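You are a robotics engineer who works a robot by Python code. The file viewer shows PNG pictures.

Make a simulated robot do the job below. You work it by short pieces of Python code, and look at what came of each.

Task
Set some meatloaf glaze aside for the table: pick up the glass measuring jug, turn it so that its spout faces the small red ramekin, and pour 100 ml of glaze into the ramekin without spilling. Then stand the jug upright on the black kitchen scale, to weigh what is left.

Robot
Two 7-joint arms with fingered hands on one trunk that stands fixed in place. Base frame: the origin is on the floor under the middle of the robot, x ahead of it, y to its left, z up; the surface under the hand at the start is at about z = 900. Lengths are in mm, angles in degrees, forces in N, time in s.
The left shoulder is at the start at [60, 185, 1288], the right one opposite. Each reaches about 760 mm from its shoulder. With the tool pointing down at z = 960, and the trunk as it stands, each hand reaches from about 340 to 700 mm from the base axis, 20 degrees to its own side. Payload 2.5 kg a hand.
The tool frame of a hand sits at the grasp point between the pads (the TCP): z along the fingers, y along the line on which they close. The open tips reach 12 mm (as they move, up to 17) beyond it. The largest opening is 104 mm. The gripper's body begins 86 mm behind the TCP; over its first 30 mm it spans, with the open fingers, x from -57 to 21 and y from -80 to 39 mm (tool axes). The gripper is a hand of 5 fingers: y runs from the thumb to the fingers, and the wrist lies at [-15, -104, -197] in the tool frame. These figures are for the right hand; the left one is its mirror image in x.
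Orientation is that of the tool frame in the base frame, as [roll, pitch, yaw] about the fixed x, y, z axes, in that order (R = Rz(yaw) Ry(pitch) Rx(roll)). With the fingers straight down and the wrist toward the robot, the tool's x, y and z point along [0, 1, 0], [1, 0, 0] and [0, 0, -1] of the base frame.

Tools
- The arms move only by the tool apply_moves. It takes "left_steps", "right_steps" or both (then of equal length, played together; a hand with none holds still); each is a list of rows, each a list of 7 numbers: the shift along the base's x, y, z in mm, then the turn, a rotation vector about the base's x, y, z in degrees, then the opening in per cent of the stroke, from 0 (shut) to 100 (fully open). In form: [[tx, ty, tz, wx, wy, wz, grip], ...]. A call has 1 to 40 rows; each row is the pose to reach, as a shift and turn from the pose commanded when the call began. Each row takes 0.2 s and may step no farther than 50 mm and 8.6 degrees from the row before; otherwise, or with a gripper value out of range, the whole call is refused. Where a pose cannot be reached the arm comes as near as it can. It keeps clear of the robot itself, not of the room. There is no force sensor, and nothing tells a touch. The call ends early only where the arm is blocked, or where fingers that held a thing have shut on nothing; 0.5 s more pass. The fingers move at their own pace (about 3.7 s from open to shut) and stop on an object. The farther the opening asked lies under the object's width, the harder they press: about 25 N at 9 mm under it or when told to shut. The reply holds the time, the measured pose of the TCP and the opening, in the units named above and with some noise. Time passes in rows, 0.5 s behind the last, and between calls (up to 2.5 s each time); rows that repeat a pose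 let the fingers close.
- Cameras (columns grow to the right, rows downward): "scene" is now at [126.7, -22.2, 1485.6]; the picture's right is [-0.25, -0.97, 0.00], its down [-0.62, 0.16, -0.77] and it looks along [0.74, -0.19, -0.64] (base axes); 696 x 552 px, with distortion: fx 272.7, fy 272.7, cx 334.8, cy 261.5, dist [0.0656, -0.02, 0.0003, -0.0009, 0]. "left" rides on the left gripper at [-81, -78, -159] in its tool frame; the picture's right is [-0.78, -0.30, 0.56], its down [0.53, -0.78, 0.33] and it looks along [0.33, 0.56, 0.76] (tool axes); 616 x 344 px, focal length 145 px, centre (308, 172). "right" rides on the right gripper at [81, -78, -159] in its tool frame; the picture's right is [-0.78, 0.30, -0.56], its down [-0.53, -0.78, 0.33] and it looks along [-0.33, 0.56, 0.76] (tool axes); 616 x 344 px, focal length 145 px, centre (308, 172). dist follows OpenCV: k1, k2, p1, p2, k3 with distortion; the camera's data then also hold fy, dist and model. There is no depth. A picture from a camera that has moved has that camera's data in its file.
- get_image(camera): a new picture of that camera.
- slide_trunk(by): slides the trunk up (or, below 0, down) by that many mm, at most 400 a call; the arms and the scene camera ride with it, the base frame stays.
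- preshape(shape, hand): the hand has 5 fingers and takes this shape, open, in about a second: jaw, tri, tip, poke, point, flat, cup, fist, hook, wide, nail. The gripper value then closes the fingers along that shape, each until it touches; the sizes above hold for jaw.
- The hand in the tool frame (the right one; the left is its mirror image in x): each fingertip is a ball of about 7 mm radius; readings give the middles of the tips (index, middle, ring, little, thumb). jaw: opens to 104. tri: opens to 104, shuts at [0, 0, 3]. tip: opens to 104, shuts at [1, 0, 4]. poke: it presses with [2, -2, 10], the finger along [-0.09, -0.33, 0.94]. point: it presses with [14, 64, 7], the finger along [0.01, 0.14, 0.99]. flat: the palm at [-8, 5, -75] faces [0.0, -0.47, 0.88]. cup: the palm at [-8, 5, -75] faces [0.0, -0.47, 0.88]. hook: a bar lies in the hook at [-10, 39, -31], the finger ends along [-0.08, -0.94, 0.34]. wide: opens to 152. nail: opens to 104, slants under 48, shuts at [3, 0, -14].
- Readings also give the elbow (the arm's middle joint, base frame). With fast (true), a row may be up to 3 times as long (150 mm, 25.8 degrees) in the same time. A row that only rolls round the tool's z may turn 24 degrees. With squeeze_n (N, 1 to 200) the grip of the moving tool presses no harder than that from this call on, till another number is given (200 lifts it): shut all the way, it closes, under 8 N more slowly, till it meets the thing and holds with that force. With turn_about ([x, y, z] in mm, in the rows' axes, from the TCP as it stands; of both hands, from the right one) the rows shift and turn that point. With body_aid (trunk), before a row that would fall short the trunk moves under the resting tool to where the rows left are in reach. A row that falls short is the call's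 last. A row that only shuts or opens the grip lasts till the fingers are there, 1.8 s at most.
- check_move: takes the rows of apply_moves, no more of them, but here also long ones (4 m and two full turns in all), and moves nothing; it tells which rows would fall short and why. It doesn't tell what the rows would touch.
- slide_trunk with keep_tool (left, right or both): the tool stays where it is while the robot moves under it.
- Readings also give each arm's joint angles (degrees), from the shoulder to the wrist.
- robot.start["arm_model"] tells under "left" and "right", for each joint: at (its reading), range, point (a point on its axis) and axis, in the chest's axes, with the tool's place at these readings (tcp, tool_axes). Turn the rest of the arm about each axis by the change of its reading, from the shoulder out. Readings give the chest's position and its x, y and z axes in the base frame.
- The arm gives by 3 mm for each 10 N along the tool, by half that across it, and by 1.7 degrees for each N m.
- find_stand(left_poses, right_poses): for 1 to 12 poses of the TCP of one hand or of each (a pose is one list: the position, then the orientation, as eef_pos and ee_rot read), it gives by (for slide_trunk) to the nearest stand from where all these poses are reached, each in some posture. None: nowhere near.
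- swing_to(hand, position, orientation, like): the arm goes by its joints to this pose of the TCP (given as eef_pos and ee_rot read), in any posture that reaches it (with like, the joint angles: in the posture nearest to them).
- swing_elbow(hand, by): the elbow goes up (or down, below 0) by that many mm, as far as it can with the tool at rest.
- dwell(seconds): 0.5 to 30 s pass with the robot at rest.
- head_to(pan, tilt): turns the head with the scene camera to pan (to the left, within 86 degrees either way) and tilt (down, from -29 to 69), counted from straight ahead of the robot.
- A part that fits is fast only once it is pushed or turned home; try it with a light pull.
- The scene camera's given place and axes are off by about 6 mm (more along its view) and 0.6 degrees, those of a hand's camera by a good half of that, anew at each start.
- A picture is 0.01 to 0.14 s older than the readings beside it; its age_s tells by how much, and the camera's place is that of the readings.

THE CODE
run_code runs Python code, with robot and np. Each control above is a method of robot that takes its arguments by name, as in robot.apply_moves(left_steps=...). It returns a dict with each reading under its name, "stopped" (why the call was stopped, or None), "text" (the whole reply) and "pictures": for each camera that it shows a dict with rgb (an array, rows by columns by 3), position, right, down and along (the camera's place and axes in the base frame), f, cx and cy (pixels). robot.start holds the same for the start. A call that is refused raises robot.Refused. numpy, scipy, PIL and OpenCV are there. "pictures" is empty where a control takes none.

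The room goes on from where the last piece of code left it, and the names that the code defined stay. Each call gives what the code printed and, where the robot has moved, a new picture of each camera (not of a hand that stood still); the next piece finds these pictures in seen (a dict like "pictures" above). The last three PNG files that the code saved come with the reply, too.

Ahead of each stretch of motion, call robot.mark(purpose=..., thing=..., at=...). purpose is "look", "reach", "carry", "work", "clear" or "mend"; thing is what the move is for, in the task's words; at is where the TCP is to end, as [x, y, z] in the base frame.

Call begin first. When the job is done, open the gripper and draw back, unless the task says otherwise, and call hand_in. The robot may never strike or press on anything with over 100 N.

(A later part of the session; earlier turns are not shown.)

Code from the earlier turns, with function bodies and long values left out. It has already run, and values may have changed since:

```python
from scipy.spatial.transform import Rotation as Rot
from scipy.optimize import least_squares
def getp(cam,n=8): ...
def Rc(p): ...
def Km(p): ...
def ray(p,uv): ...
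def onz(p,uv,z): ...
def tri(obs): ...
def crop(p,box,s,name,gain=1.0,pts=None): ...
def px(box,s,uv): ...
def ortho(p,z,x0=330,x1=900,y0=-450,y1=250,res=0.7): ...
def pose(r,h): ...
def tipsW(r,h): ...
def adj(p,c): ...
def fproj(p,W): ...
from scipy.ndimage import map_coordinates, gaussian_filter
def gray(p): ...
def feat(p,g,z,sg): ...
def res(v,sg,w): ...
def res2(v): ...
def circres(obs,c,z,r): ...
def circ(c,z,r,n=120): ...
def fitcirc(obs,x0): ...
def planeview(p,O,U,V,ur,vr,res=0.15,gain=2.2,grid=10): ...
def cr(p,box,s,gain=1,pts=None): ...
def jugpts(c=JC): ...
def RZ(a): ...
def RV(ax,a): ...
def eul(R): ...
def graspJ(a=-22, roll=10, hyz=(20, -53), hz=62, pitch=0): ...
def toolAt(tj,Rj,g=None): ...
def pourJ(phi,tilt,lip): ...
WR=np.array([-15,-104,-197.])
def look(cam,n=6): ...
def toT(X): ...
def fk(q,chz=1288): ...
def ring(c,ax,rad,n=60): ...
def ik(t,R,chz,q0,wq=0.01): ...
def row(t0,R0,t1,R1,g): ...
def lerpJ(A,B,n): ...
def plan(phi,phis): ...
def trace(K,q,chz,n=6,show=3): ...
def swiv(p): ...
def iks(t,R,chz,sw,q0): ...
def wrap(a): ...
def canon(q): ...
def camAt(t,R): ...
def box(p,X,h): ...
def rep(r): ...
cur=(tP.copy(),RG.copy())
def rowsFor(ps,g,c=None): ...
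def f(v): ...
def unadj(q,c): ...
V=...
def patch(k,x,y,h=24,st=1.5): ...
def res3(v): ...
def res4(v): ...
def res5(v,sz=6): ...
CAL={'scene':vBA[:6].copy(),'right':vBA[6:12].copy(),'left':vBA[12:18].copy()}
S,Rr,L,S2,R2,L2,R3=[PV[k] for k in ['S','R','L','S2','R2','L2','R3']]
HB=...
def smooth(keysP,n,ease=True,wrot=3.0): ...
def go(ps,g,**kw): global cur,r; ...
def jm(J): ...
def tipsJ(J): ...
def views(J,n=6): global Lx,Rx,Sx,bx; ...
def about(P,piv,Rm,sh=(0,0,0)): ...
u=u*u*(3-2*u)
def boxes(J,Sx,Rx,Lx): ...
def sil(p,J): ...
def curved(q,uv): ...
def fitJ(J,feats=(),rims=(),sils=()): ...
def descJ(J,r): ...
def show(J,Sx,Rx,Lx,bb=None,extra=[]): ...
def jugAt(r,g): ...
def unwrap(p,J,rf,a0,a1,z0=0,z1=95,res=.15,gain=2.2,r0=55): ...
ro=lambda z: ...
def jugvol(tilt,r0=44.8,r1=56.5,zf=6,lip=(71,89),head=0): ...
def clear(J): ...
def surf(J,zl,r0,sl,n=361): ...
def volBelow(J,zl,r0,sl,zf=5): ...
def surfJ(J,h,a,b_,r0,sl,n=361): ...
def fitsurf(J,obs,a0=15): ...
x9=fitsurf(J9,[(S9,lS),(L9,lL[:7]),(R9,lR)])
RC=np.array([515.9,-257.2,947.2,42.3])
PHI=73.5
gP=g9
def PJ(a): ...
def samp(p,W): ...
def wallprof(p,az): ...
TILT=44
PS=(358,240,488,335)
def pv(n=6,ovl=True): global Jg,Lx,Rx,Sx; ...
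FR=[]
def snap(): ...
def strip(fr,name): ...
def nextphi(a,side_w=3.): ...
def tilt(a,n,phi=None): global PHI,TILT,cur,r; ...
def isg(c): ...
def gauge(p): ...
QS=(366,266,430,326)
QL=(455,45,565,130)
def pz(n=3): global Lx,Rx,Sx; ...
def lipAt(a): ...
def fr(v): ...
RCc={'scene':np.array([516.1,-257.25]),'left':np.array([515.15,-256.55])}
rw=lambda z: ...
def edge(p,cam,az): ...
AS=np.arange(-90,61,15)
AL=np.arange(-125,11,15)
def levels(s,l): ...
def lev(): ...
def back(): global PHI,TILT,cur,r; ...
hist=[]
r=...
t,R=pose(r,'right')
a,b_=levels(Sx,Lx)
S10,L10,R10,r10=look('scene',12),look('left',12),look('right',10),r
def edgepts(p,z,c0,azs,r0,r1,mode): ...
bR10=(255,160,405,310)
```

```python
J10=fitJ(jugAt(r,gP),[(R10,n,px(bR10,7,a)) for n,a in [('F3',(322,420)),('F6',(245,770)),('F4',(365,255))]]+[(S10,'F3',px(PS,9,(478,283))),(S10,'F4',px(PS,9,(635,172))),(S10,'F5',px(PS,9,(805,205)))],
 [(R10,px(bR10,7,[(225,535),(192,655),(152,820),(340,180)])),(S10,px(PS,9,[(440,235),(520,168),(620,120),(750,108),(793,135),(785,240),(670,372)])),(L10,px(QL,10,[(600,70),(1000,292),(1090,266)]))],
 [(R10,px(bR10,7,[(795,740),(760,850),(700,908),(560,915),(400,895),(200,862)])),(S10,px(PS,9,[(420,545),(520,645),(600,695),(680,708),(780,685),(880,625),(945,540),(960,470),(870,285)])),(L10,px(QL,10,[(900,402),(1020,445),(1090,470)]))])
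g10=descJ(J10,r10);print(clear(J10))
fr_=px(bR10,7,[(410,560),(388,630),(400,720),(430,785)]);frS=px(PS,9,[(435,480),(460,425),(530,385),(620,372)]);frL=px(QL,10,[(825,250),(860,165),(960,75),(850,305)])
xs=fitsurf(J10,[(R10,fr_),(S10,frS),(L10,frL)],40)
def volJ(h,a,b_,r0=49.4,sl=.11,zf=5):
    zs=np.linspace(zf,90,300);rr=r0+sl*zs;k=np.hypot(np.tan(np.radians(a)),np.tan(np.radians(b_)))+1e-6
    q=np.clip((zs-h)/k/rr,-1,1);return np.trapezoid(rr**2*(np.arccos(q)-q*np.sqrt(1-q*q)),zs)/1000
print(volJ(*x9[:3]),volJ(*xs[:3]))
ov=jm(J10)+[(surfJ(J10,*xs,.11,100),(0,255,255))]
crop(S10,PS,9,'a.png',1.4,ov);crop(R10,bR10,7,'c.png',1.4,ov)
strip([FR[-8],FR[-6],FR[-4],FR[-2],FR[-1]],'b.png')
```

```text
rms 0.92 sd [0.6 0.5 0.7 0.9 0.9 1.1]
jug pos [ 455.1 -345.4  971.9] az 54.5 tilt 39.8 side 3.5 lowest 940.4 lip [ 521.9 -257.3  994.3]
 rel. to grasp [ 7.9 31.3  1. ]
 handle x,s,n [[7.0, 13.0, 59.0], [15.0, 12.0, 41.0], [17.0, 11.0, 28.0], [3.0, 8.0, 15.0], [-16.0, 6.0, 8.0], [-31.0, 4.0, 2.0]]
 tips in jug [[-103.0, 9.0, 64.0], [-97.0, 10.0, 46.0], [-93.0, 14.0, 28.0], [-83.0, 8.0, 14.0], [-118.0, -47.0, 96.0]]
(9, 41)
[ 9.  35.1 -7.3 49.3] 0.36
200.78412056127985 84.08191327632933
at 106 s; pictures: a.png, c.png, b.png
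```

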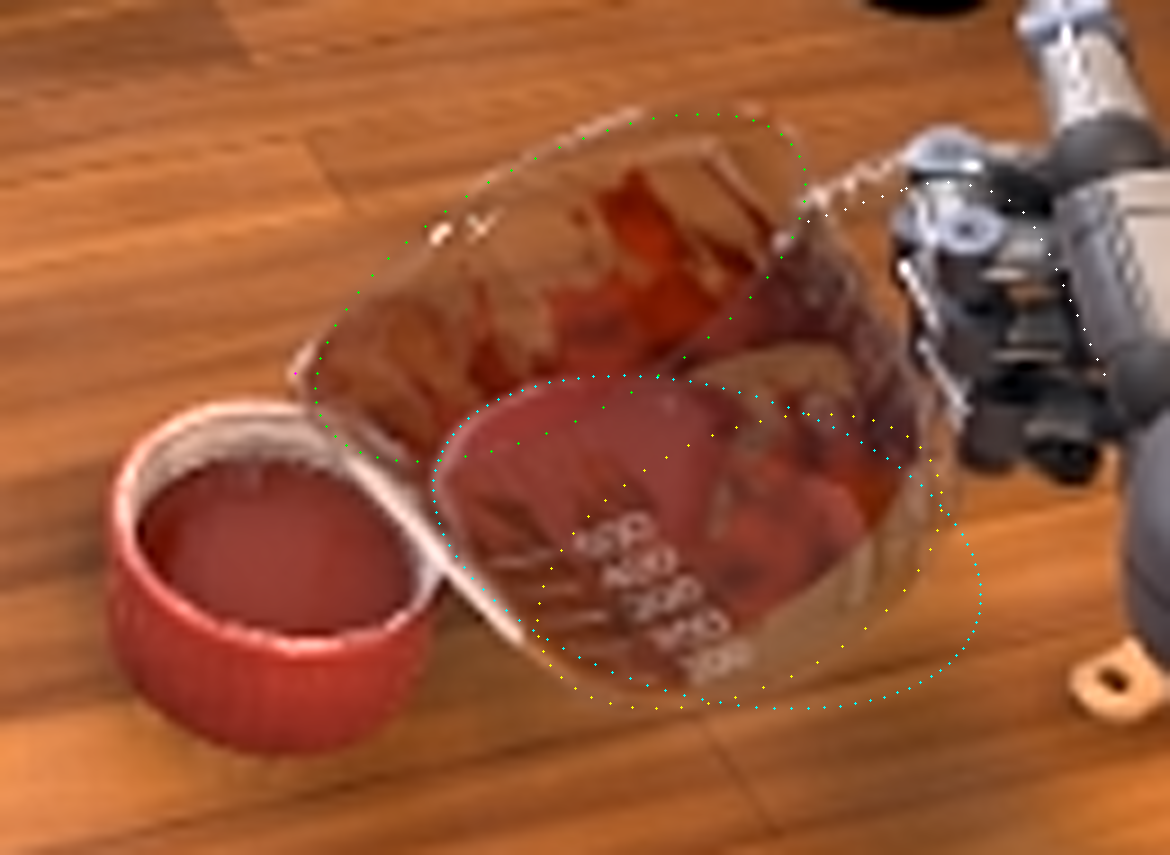

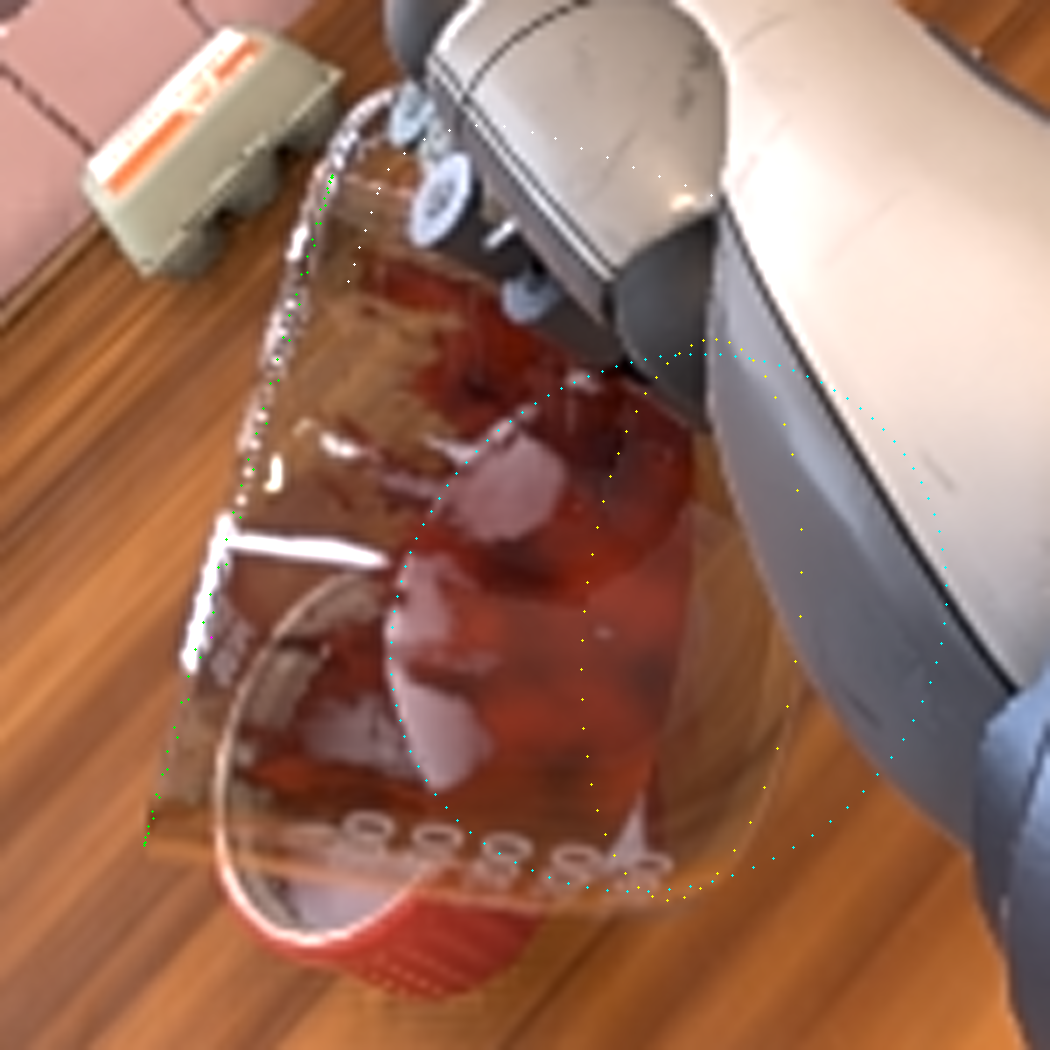

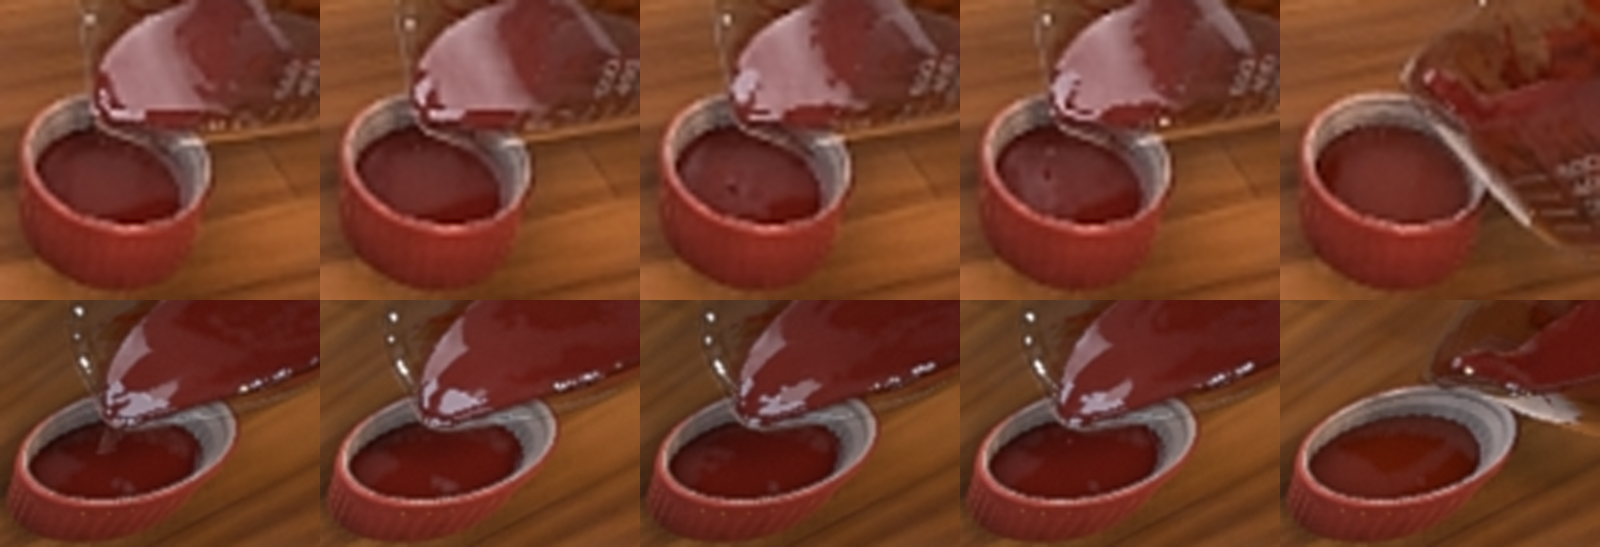

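```python
gP=g10;ZS=918.
print('scale',tri([(S,fproj(V['S'][1],[496,-18,918])[0]),(Rr,fproj(V['R'][1],[496,-18,918])[0]),(L,fproj(V['L'][1],[496,-18,918])[0])]))
def onScale(phi,tl,dz=0,c=(592,28)):
    Rj=RZ(phi)@RV([0,1,0],tl);e=np.array([49,0,0.]);return np.array([*c,ZS+dz])+RZ(phi)@e-Rj@e,Rj
def handclear(P):
    W=HB@P[1].T+P[0];ons=(W[:,0]>465)&(W[:,1]>-55)
    nr=np.linalg.norm(W[:,:2]-RC[:2],axis=1)<65
    return int(W[:,2].min()-900),(int(W[ons,2].min()-ZS) if ons.any() else None),(int(W[nr,2].min()-948) if nr.any() else None)
for tl in (0,4,8,12):
    P_=toolAt(*onScale(85,tl),gP);print(tl,handclear(P_),np.round(P_[0]+P_[1]@WR))
Jc=jugAt(cur,gP)
for phi in (75,85,92):
    K=[Jc,(np.array([470,-325,992.]),RZ(56)@RV([0,1,0],24)),(np.array([535,-170,988.]),RZ((phi+56)/2)@RV([0,1,0],16)),onScale(phi,12,45,(588,10)),onScale(phi,10,18)]
    Js=smooth(K,34);ps=[toolAt(*J,gP) for J in Js]
    fin=[toolAt(*onScale(phi,10),gP),toolAt(*onScale(phi,0))]
    print(phi,robot.check_move(right_steps=rowsFor(ps+fin,0))['text'].split('\n')[0])
    print([clear(J)[0] for J in Js[:22]]);print([handclear(p) for p in ps[::3]])
    q=np.array(r['right_joint angles'])
    for i,p in enumerate(ps+fin):
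        q,e=ik(*p,1228,q,wq=.03)
        if i%7==0: print(np.round(q),round(e,1))
```

```text
scale (array([495.63399193, -19.45906678, 917.08095849]), [array([-0.06,  0.  ]), array([-0.11,  0.14]), array([-0.04, -0.13])])
0 (-29, 10, None) [ 428. -122.  914.]
4 (-14, 20, None) [ 428. -122.  928.]
8 (0, 21, None) [ 428. -121.  943.]
12 (13, 30, None) [ 428. -118.  958.]
75 every row is in reach
[11, 12, 12, 13, 15, 19, 23, 25, 26, 26, 27, 27, 27, 33, 39, 45, 50, 55, 64, 78, 94, 110]
[(127, None, None), (128, None, None), (111, None, None), (102, None, None), (94, None, None), (87, None, 58), (80, None, 53), (75, None, None), (67, None, None), (59, 80, None), (36, 44, None), (24, 33, None)]
[  96.   95. -130.  118.  -50.  -38. -151.] 0.0
[  94.   89. -135.  114.  -65.  -53. -125.] 0.0
[  87.   66. -132.  111.  -56.  -67. -124.] 0.0
[  81.   41. -125.   99.  -48.  -70. -125.] 0.0
[  76.   25. -121.   84.  -45.  -68. -123.] 0.0
[  78.   23. -129.   87.  -32.  -62. -137.] 0.0
85 every row is in reach
[11, 12, 12, 13, 15, 19, 23, 25, 26, 26, 27, 27, 27, 33, 39, 45, 50, 55, 64, 77, 93, 110]
[(127, None, None), (128, None, None), (111, None, None), (103, None, None), (95, None, None), (87, None, 57), (80, None, 53), (74, None, 63), (68, None, None), (59, None, None), (36, 63, None), (24, 44, None)]
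[  96.   95. -130.  118.  -50.  -38. -151.] 0.0
[  94.   89. -135.  114.  -65.  -53. -125.] 0.0
[  88.   67. -133.  109.  -61.  -62. -120.] 0.0
[  83.   43. -126.   95.  -57.  -61. -115.] 0.0
[  78.   27. -123.   79.  -57.  -59. -110.] 0.0
[  81.   25. -132.   82.  -45.  -51. -124.] 0.0
92 every row is in reach
[11, 12, 12, 13, 15, 20, 24, 25, 26, 26, 27, 27, 27, 33, 40, 45, 50, 55, 63, 77, 93, 109]
[(127, None, None), (128, None, None), (111, None, None), (104, None, None), (96, None, None), (87, None, 58), (80, None, 52), (75, None, 53), (68, None, None), (59, None, None), (37, None, None), (24, 44, None)]
[  96.   95. -130.  118.  -50.  -38. -151.] 0.0
[  94.   89. -135.  114.  -65.  -53. -125.] 0.0
[  89.   67. -133.  107.  -64.  -60. -116.] 0.0
[  84.   43. -128.   91.  -66.  -57. -106.] 0.0
[  79.   27. -124.   74.  -67.  -54.  -98.] 0.0
[  81.   25. -133.   75.  -59.  -45. -112.] 0.0
at 110 s; pictures: scene
```

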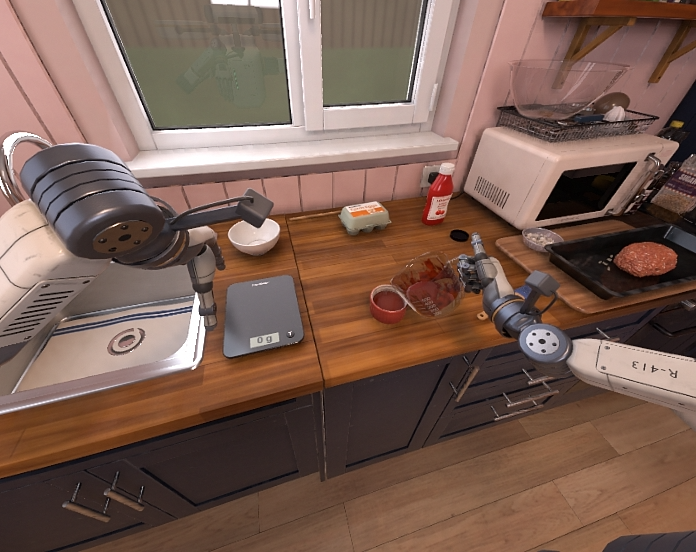

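```python
ZS=917.3;phi=85
K=[Jc,(np.array([470,-325,994.]),RZ(56)@RV([0,1,0],24)),(np.array([535,-170,992.]),RZ((phi+56)/2)@RV([0,1,0],16)),onScale(phi,12,48,(588,10)),onScale(phi,11,18)]
Js=smooth(K,32);ps=[toolAt(*J,gP) for J in Js]
robot.mark(purpose='carry',thing='glass measuring jug onto the black kitchen scale',at=[float(x) for x in np.round(toolAt(*onScale(phi,0))[0])])
go(ps,0);Jg=jugAt(r,gP);descJ(Jg,r);views(Jg)
```

```text
t 116.4 stopped None
right_eef_pos [607.9, 0.1, 1035.5]
right_ee_rot [-3.4, -75.1, -113.8]
right_width 0.0
right_fingertips [[7.4, -1.7, -64.9], [-9.9, -2.8, -68.8], [-27.6, -5.9, -74.3], [-44.9, -2.8, -69.5], [38.9, 53.2, -43.4]]
right_joint angles [69.0, 24.0, -114.3, 71.7, -63.5, -55.9, -110.0]
right_elbow [293.3, -278.0, 1128.7]
chest position [0.7, 0.1, 1229.5]
err [ 1.6  1.4 -0.4] [-0.19  0.14  0.12]
["right joints allow a turn about the tool's z of: [130.0, -40.0]"]
jug pos [593.4  30.  944.2] az 85.1 tilt 11.2 side 0.1 lowest 934.9 lip [ 602.9  115.7 1016.8]
 rel. to grasp [ 7.9 31.3  1. ]
 handle x,s,n [[7.0, 13.0, 59.0], [15.0, 12.0, 41.0], [17.0, 11.0, 28.0], [3.0, 8.0, 15.0], [-16.0, 6.0, 8.0], [-31.0, 4.0, 2.0]]
 tips in jug [[-102.0, 9.0, 63.0], [-97.0, 10.0, 46.0], [-93.0, 14.0, 28.0], [-83.0, 8.0, 14.0], [-118.0, -47.0, 96.0]]
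at 117 s; pictures: scene, right, a.png, b.png, c.png
```

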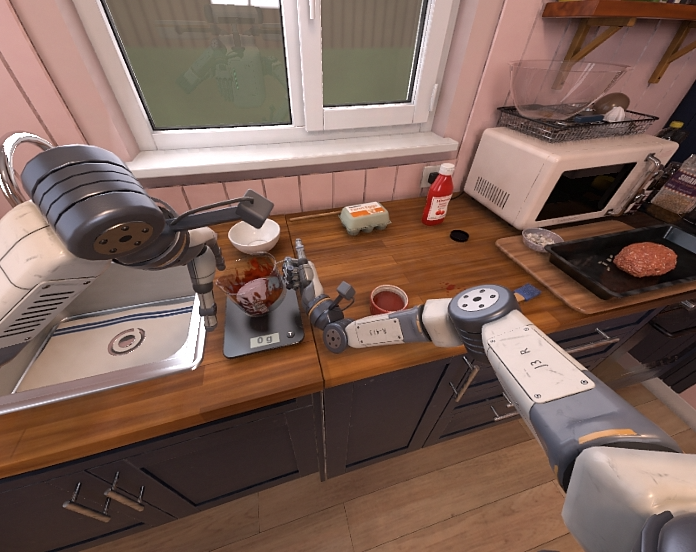

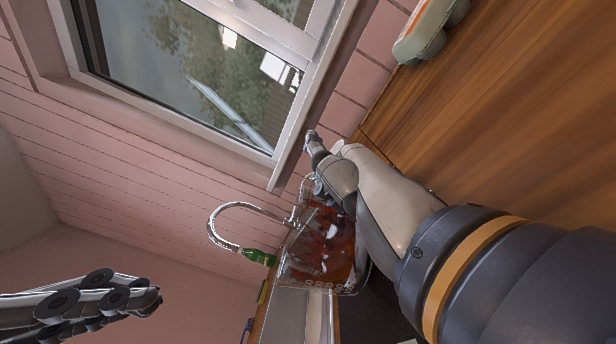

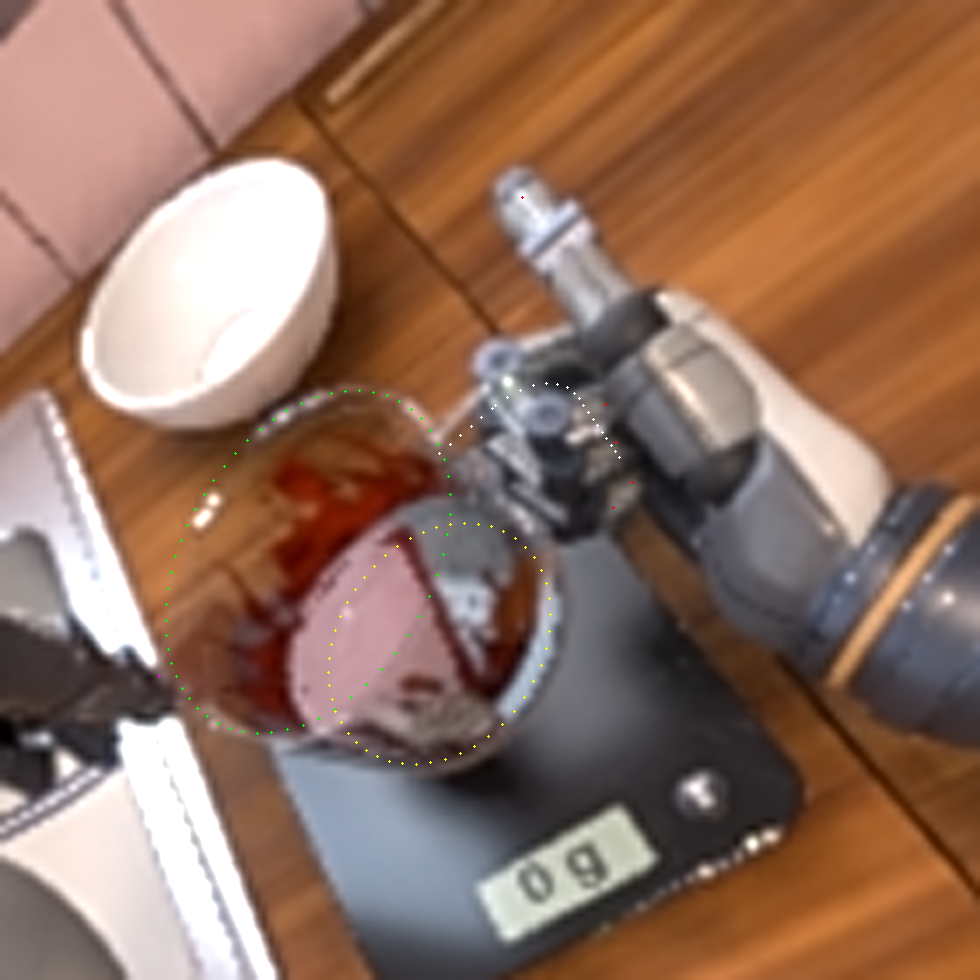

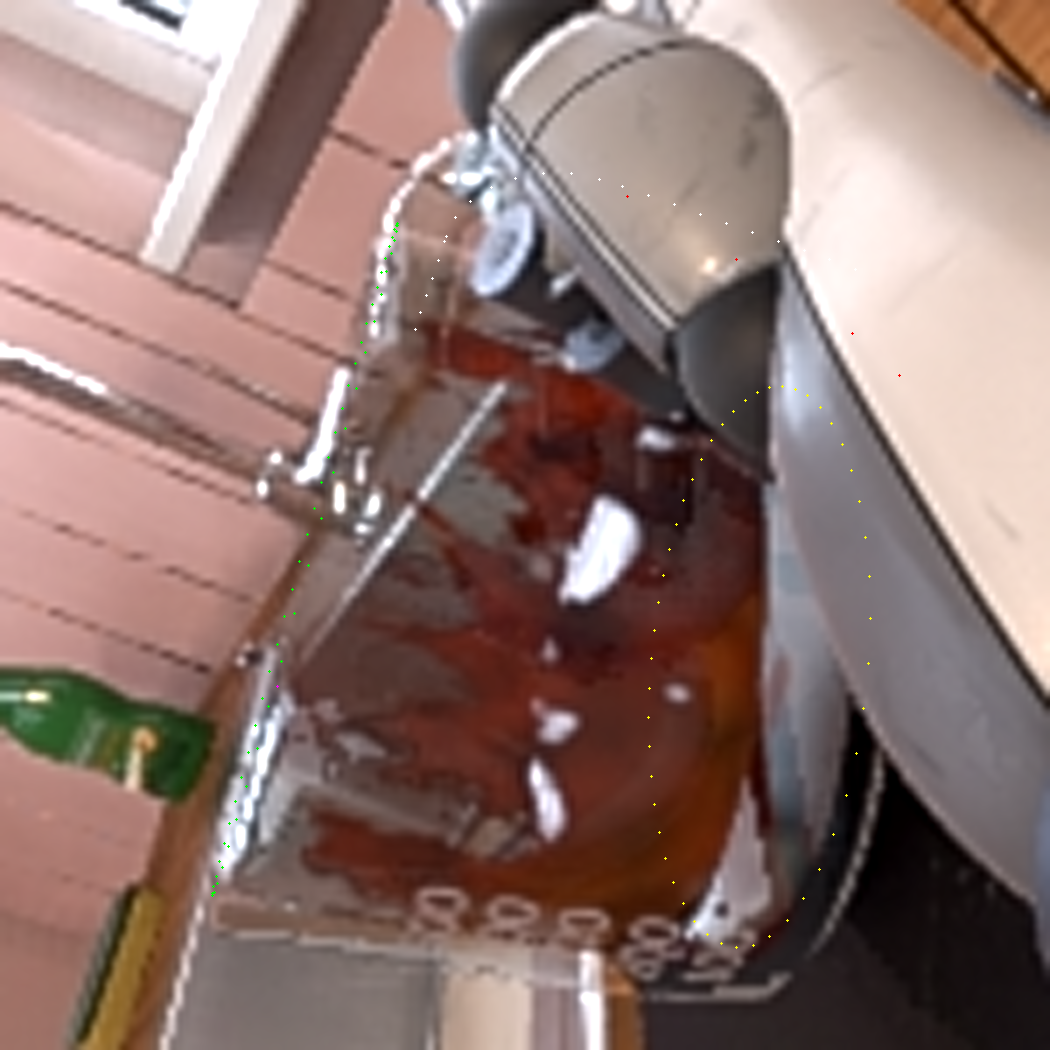

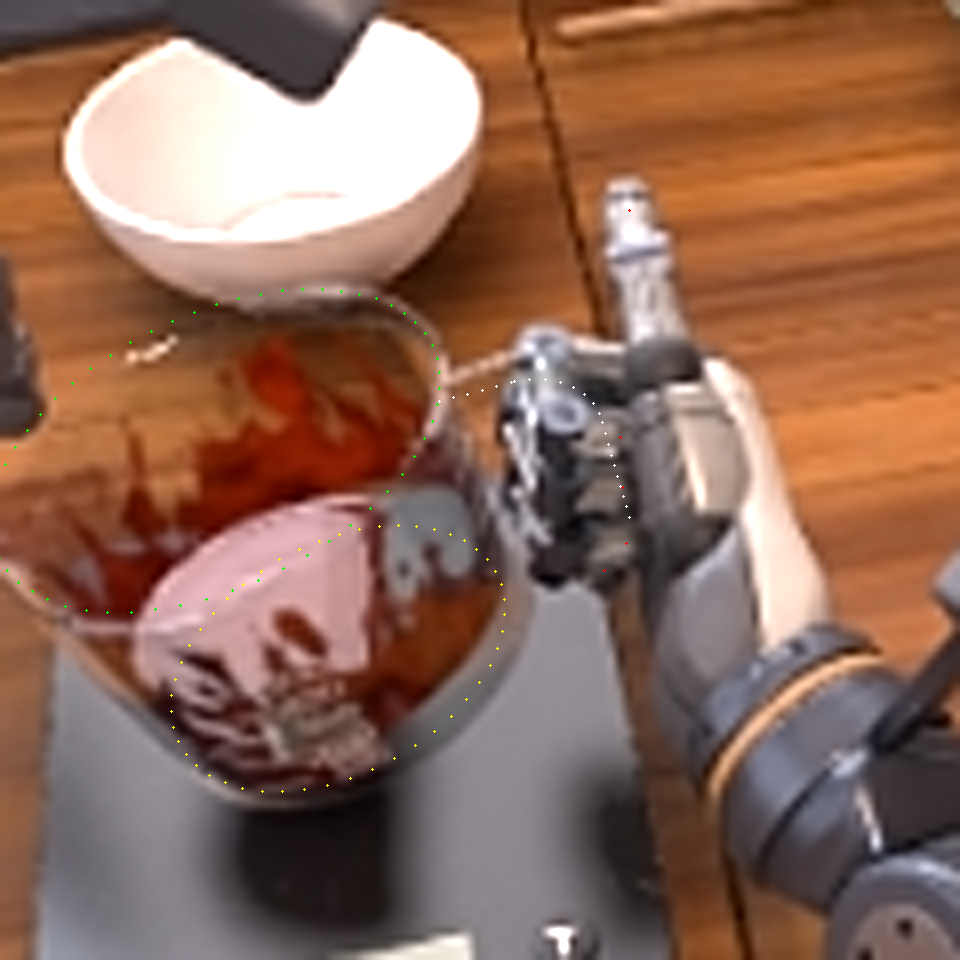

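```python
S11,R11,L11,r11=Sx,Rx,Lx,r;bs,br,bl=boxes(Jg,Sx,Rx,Lx)
J11=fitJ(Jg,[(R11,n,px(br,7,a)) for n,a in [('F6',(308,850)),('F4',(425,330)),('F1',(355,628))]]+[(S11,'F3',px(bs,8,(132,432))),(S11,'F4',px(bs,8,(280,342))),(S11,'F5',px(bs,8,(445,388))),(L11,'F5',px(bl,7,(438,445))),(L11,'F3',px(bl,7,(230,570)))],
 [(R11,px(br,7,[(335,400),(315,465),(262,750),(228,860)])),(S11,px(bs,8,[(150,350),(230,305),(330,290),(410,320),(442,385),(425,445),(110,628),(180,618)])),(L11,px(bl,7,[(205,510),(280,418),(350,392),(420,412),(290,742),(215,730)]))],
 [(R11,px(br,7,[(882,790),(865,875),(820,950),(770,995),(680,998),(450,962),(280,940)])),(S11,px(bs,8,[(90,680),(180,770),(250,808),(340,803),(440,755),(515,660),(520,570),(470,450)])),(L11,px(bl,7,[(330,765),(430,775),(510,735),(560,630),(535,535)]))])
g11=descJ(J11,r11);show(J11,S11,R11,L11,(bs,br,bl))
for tl in (10,12,14): print(tl,handclear(toolAt(*onScale(85,tl),g11)))
```

```text
rms 0.66 sd [0.6 0.7 0.6 0.5 0.8 1.1]
jug pos [588.   25.8 945. ] az 89.0 tilt 13.4 side 1.7 lowest 933.7 lip [ 593.6  114.7 1014.1]
 rel. to grasp [ 9.7 33.3  5. ]
 handle x,s,n [[9.0, 14.0, 59.0], [18.0, 14.0, 41.0], [20.0, 14.0, 28.0], [7.0, 11.0, 14.0], [-12.0, 8.0, 7.0], [-27.0, 6.0, 0.0]]
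 tips in jug [[-99.0, 12.0, 59.0], [-94.0, 13.0, 42.0], [-89.0, 15.0, 24.0], [-78.0, 8.0, 11.0], [-120.0, -42.0, 92.0]]
10 (-4, 13, None)
12 (2, 18, None)
14 (9, 22, None)
at 117 s; pictures: a.png, b.png, c.png
```

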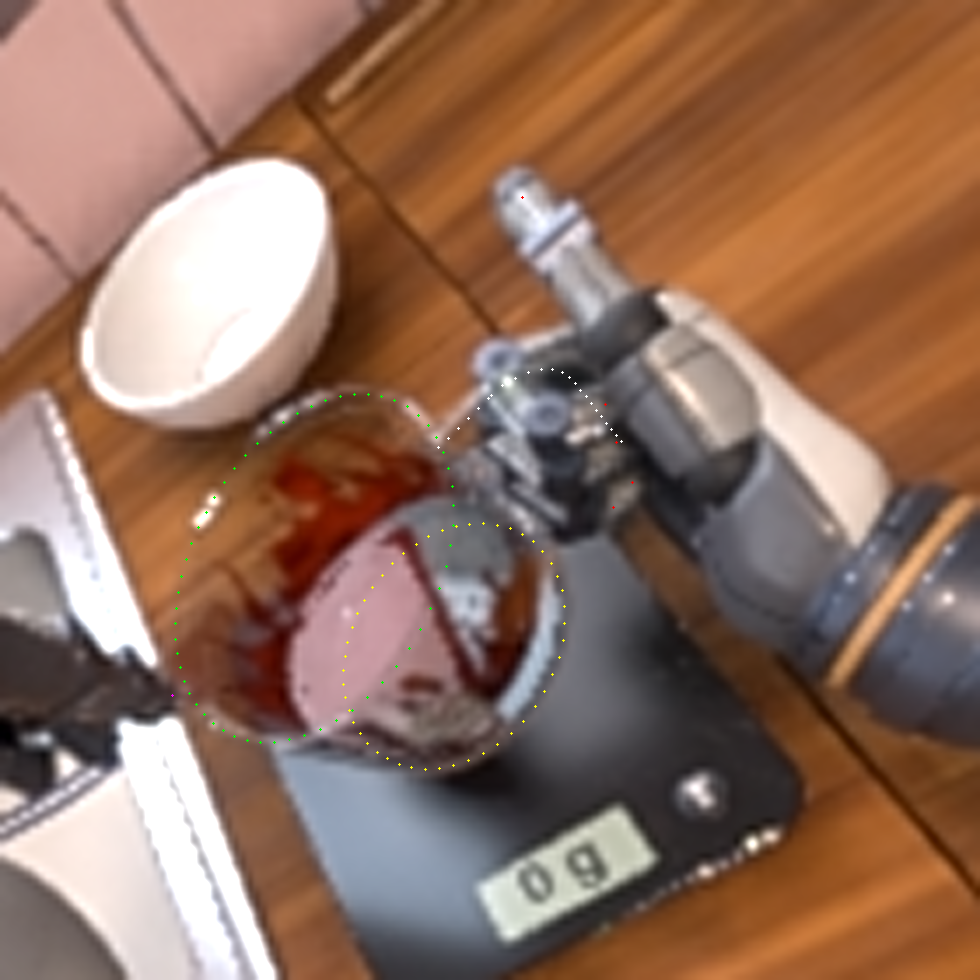

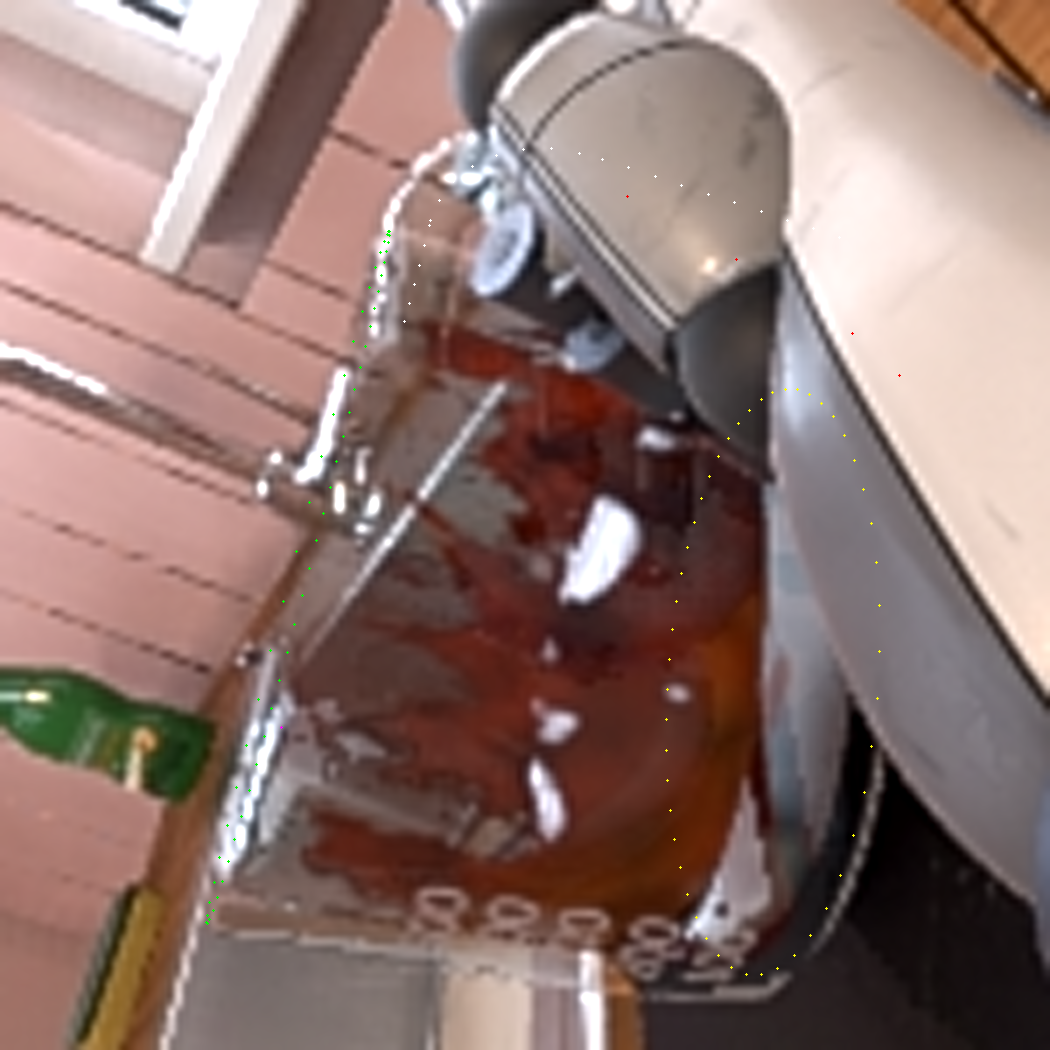

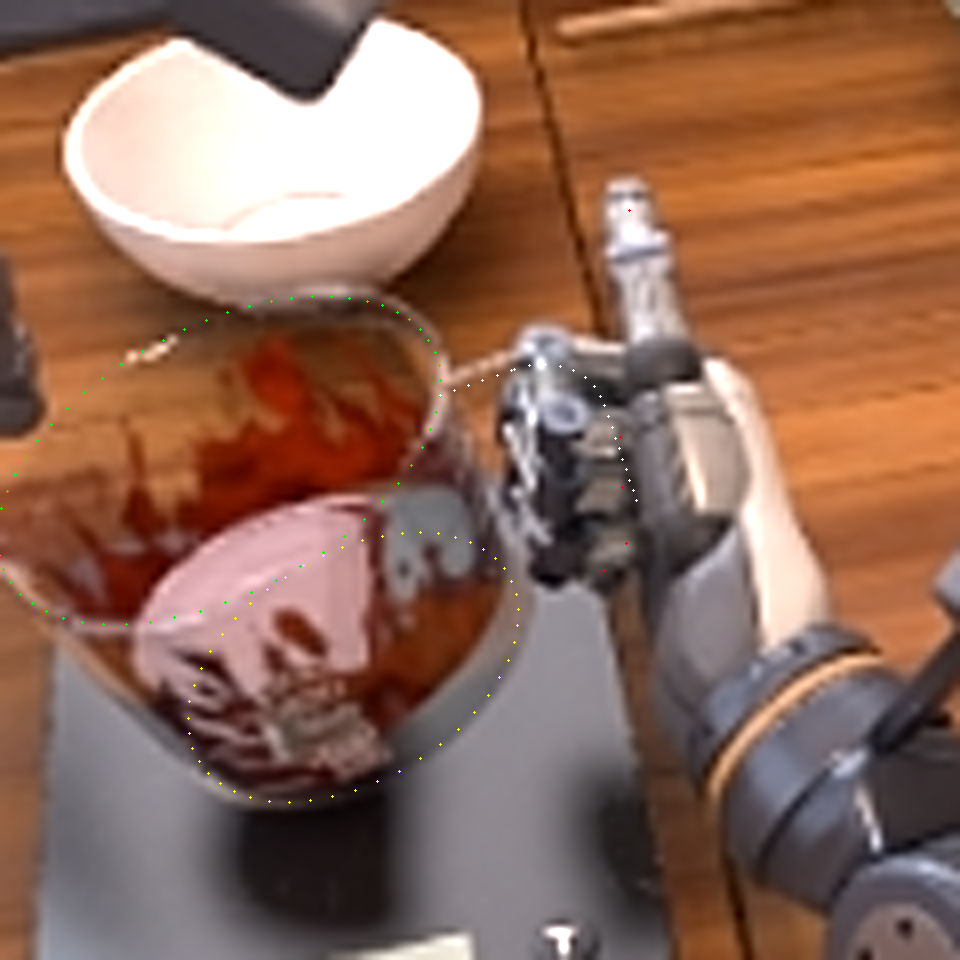

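```python
c=(590,27);phi=89
P1=toolAt(*[onScale(phi,15,0,c)[0],onScale(phi,15,0,c)[1]@RV([1,0,0],1.7)],g11)
pj=np.array([-85,0,72.]);ptool=g11[1].T@(pj-g11[0])
Rend=RZ(phi)@graspJ(a=-25,roll=0,pitch=-4)[1]
rvv=Rot.from_matrix(Rend@P1[1].T).as_rotvec()
ps=smooth([cur,P1],5)
for s in u:
    J=onScale(phi,15*(1-s),-1.0*s,c);R=Rot.from_rotvec(rvv*s).as_matrix()@P1[1]
    ps.append((J[0]+J[1]@pj-R@ptool+(1-s)*(P1[0]+P1[1]@ptool-onScale(phi,15,0,c)[0]-onScale(phi,15,0,c)[1]@pj),R))
print(ptool,[handclear(p) for p in ps]);JE=onScale(phi,0,0,c)
print(np.round((np.array(r['right_fingertips'])@ps[-1][1].T+ps[-1][0]-JE[0])@JE[1]))
tx=robot.check_move(right_steps=rowsFor(ps,0))['text'];print(tx.split('\n')[0])
if 'every row' in tx and min(handclear(p)[0] for p in ps)>6:
    go(ps,0);views(JE)
```

```text
[ 10.63319171   1.9566813  -42.94043247] [(26, 45, None), (23, 41, None), (20, 35, None), (17, 32, None), (16, 27, None), (16, 30, None), (16, 31, None), (15, 37, None), (15, 43, None), (14, None, None), (13, None, None), (12, None, None), (12, None, None), (11, None, None), (11, None, None)]
[[-103.   13.   66.]
 [-105.   15.   49.]
 [-107.   20.   31.]
 [-103.   16.   14.]
 [-109.  -46.   98.]]
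every row is in reach
t 120.1 stopped None
right_eef_pos [604.5, -18.0, 980.7]
right_ee_rot [-26.7, -85.2, -89.1]
right_width 0.0
right_fingertips [[8.2, -2.2, -65.5], [-9.9, -2.8, -68.8], [-27.6, -5.9, -74.3], [-44.9, -2.8, -69.5], [49.1, 49.0, -41.7]]
right_joint angles [69.3, 25.8, -119.4, 69.9, -63.8, -49.4, -110.2]
right_elbow [291.1, -285.1, 1129.4]
chest position [0.3, 0.3, 1228.3]
err [-1.1 -0.1  0.2] [0.8  0.13 0.2 ]
["right joints allow a turn about the tool's z of: [120.0, -40.0]"]
at 121 s; pictures: scene, right, a.png, b.png, c.png
```

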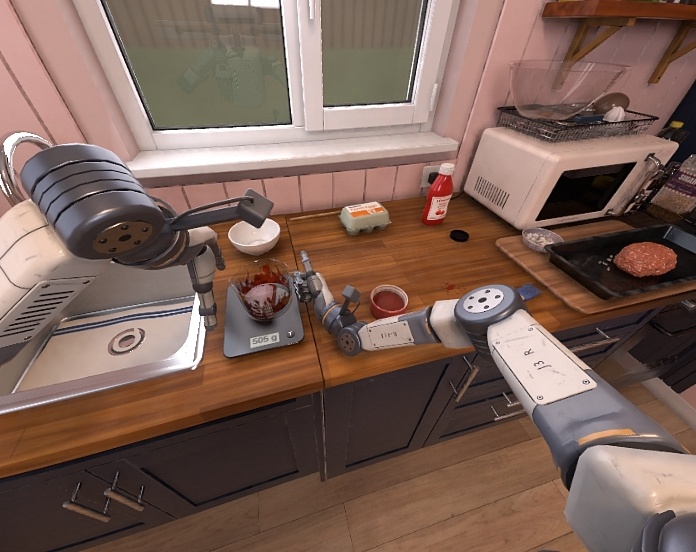

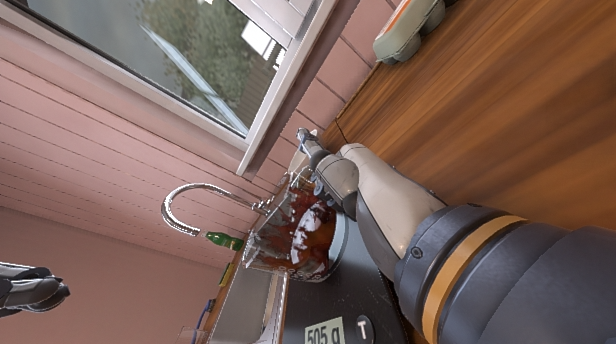

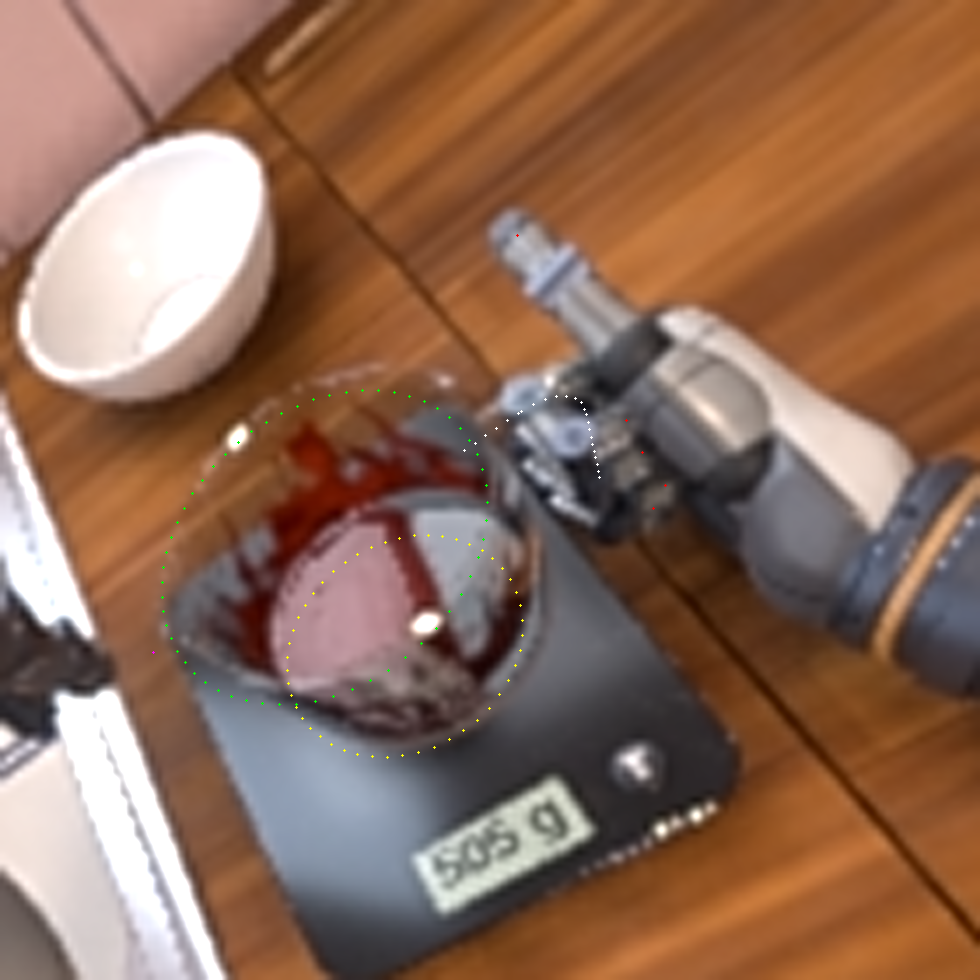

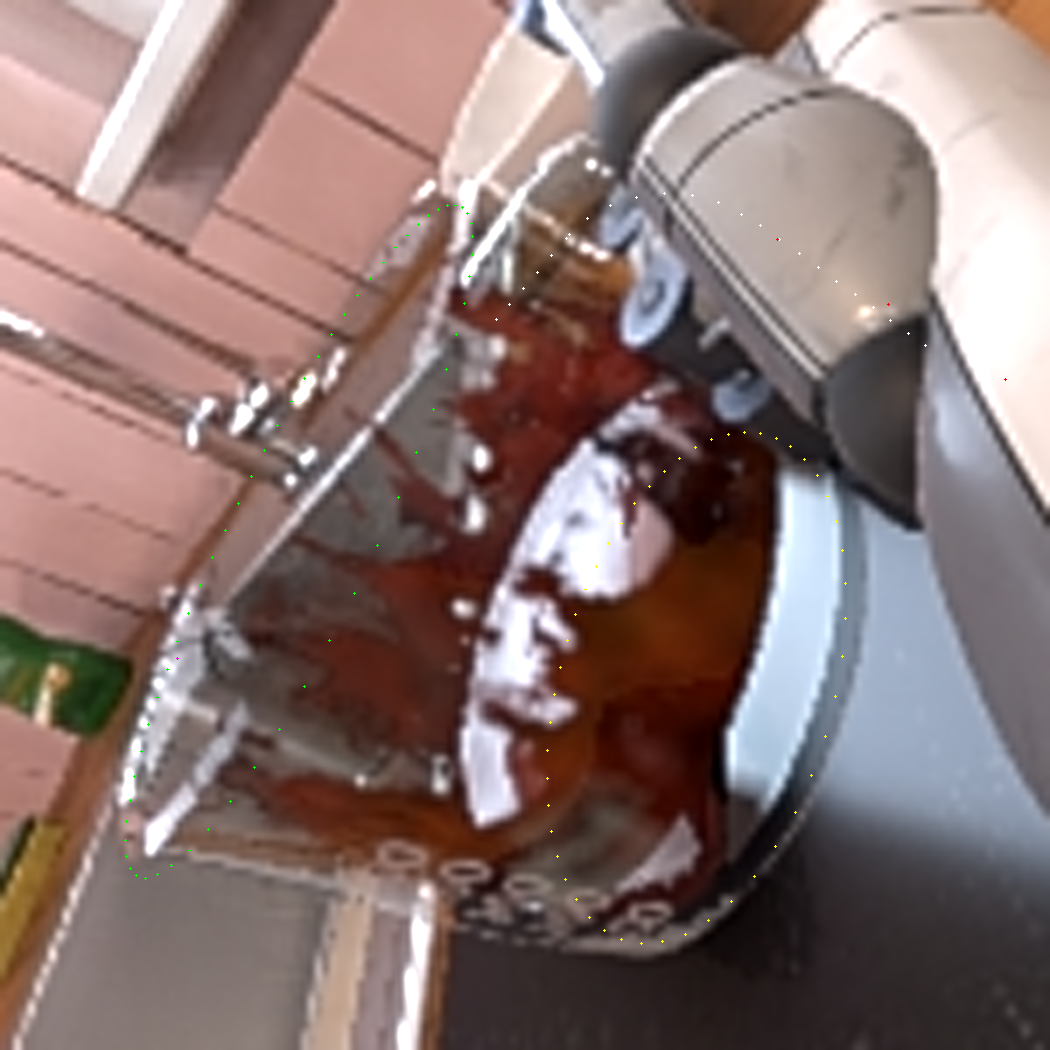

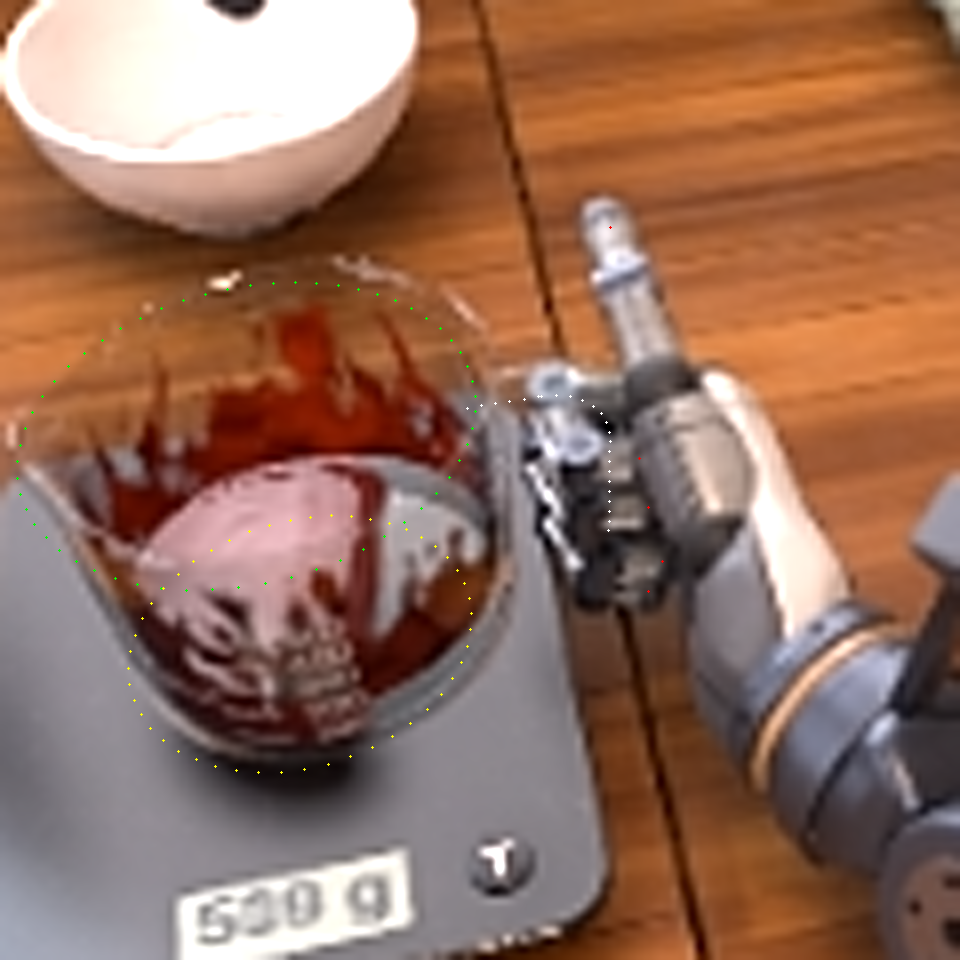

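```python
S12,R12,L12,r12=Sx,Rx,Lx,r;bs,br,bl=boxes(JE,Sx,Rx,Lx)
J12=fitJ(JE,[(R12,n,px(br,7,a)) for n,a in [('F6',(225,775)),('F4',(452,295)),('F1',(283,532)),('F3',(348,408)),('F5',(468,278))]]+[(S12,'F3',px(bs,8,(160,362))),(S12,'F4',px(bs,8,(315,308))),(S12,'F5',px(bs,8,(490,378))),(L12,'F5',px(bl,7,(482,412))),(L12,'F3',px(bl,7,(226,518)))],
 [(R12,px(br,7,[(428,190),(315,378),(165,690),(130,780),(155,840),(220,750),(440,320)])),(S12,px(bs,8,[(225,283),(355,266),(465,312),(130,555),(150,308)])),(L12,px(bl,7,[(238,437),(330,378),(445,381),(425,625),(260,688)]))],
 [(R12,px(br,7,[(865,540),(858,680),(820,805),(740,912),(660,955),(520,932),(300,878)])),(S12,px(bs,8,[(110,610),(170,720),(270,765),(390,735),(480,660),(520,570)])),(L12,px(bl,7,[(300,715),(400,752),(490,715),(545,610),(535,520)]))])
g12=descJ(J12,r12);show(J12,S12,R12,L12,(bs,br,bl))
```

```text
rms 1.25 sd [0.7 0.7 0.6 0.7 0.6 1.2]
jug pos [589.   17.2 920.7] az 88.2 tilt 2.0 side 1.5 lowest 918.6 lip [ 595.6   90.5 1006.1]
 rel. to grasp [ 4.2 12.7  1.9]
 handle x,s,n [[27.0, 15.0, 51.0], [30.0, 14.0, 32.0], [27.0, 13.0, 19.0], [10.0, 12.0, 10.0], [-10.0, 11.0, 10.0], [-27.0, 11.0, 9.0]]
 tips in jug [[-96.0, 14.0, 60.0], [-97.0, 15.0, 41.0], [-99.0, 20.0, 23.0], [-93.0, 15.0, 7.0], [-100.0, -42.0, 102.0]]
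at 121 s; pictures: a.png, b.png, c.png
```

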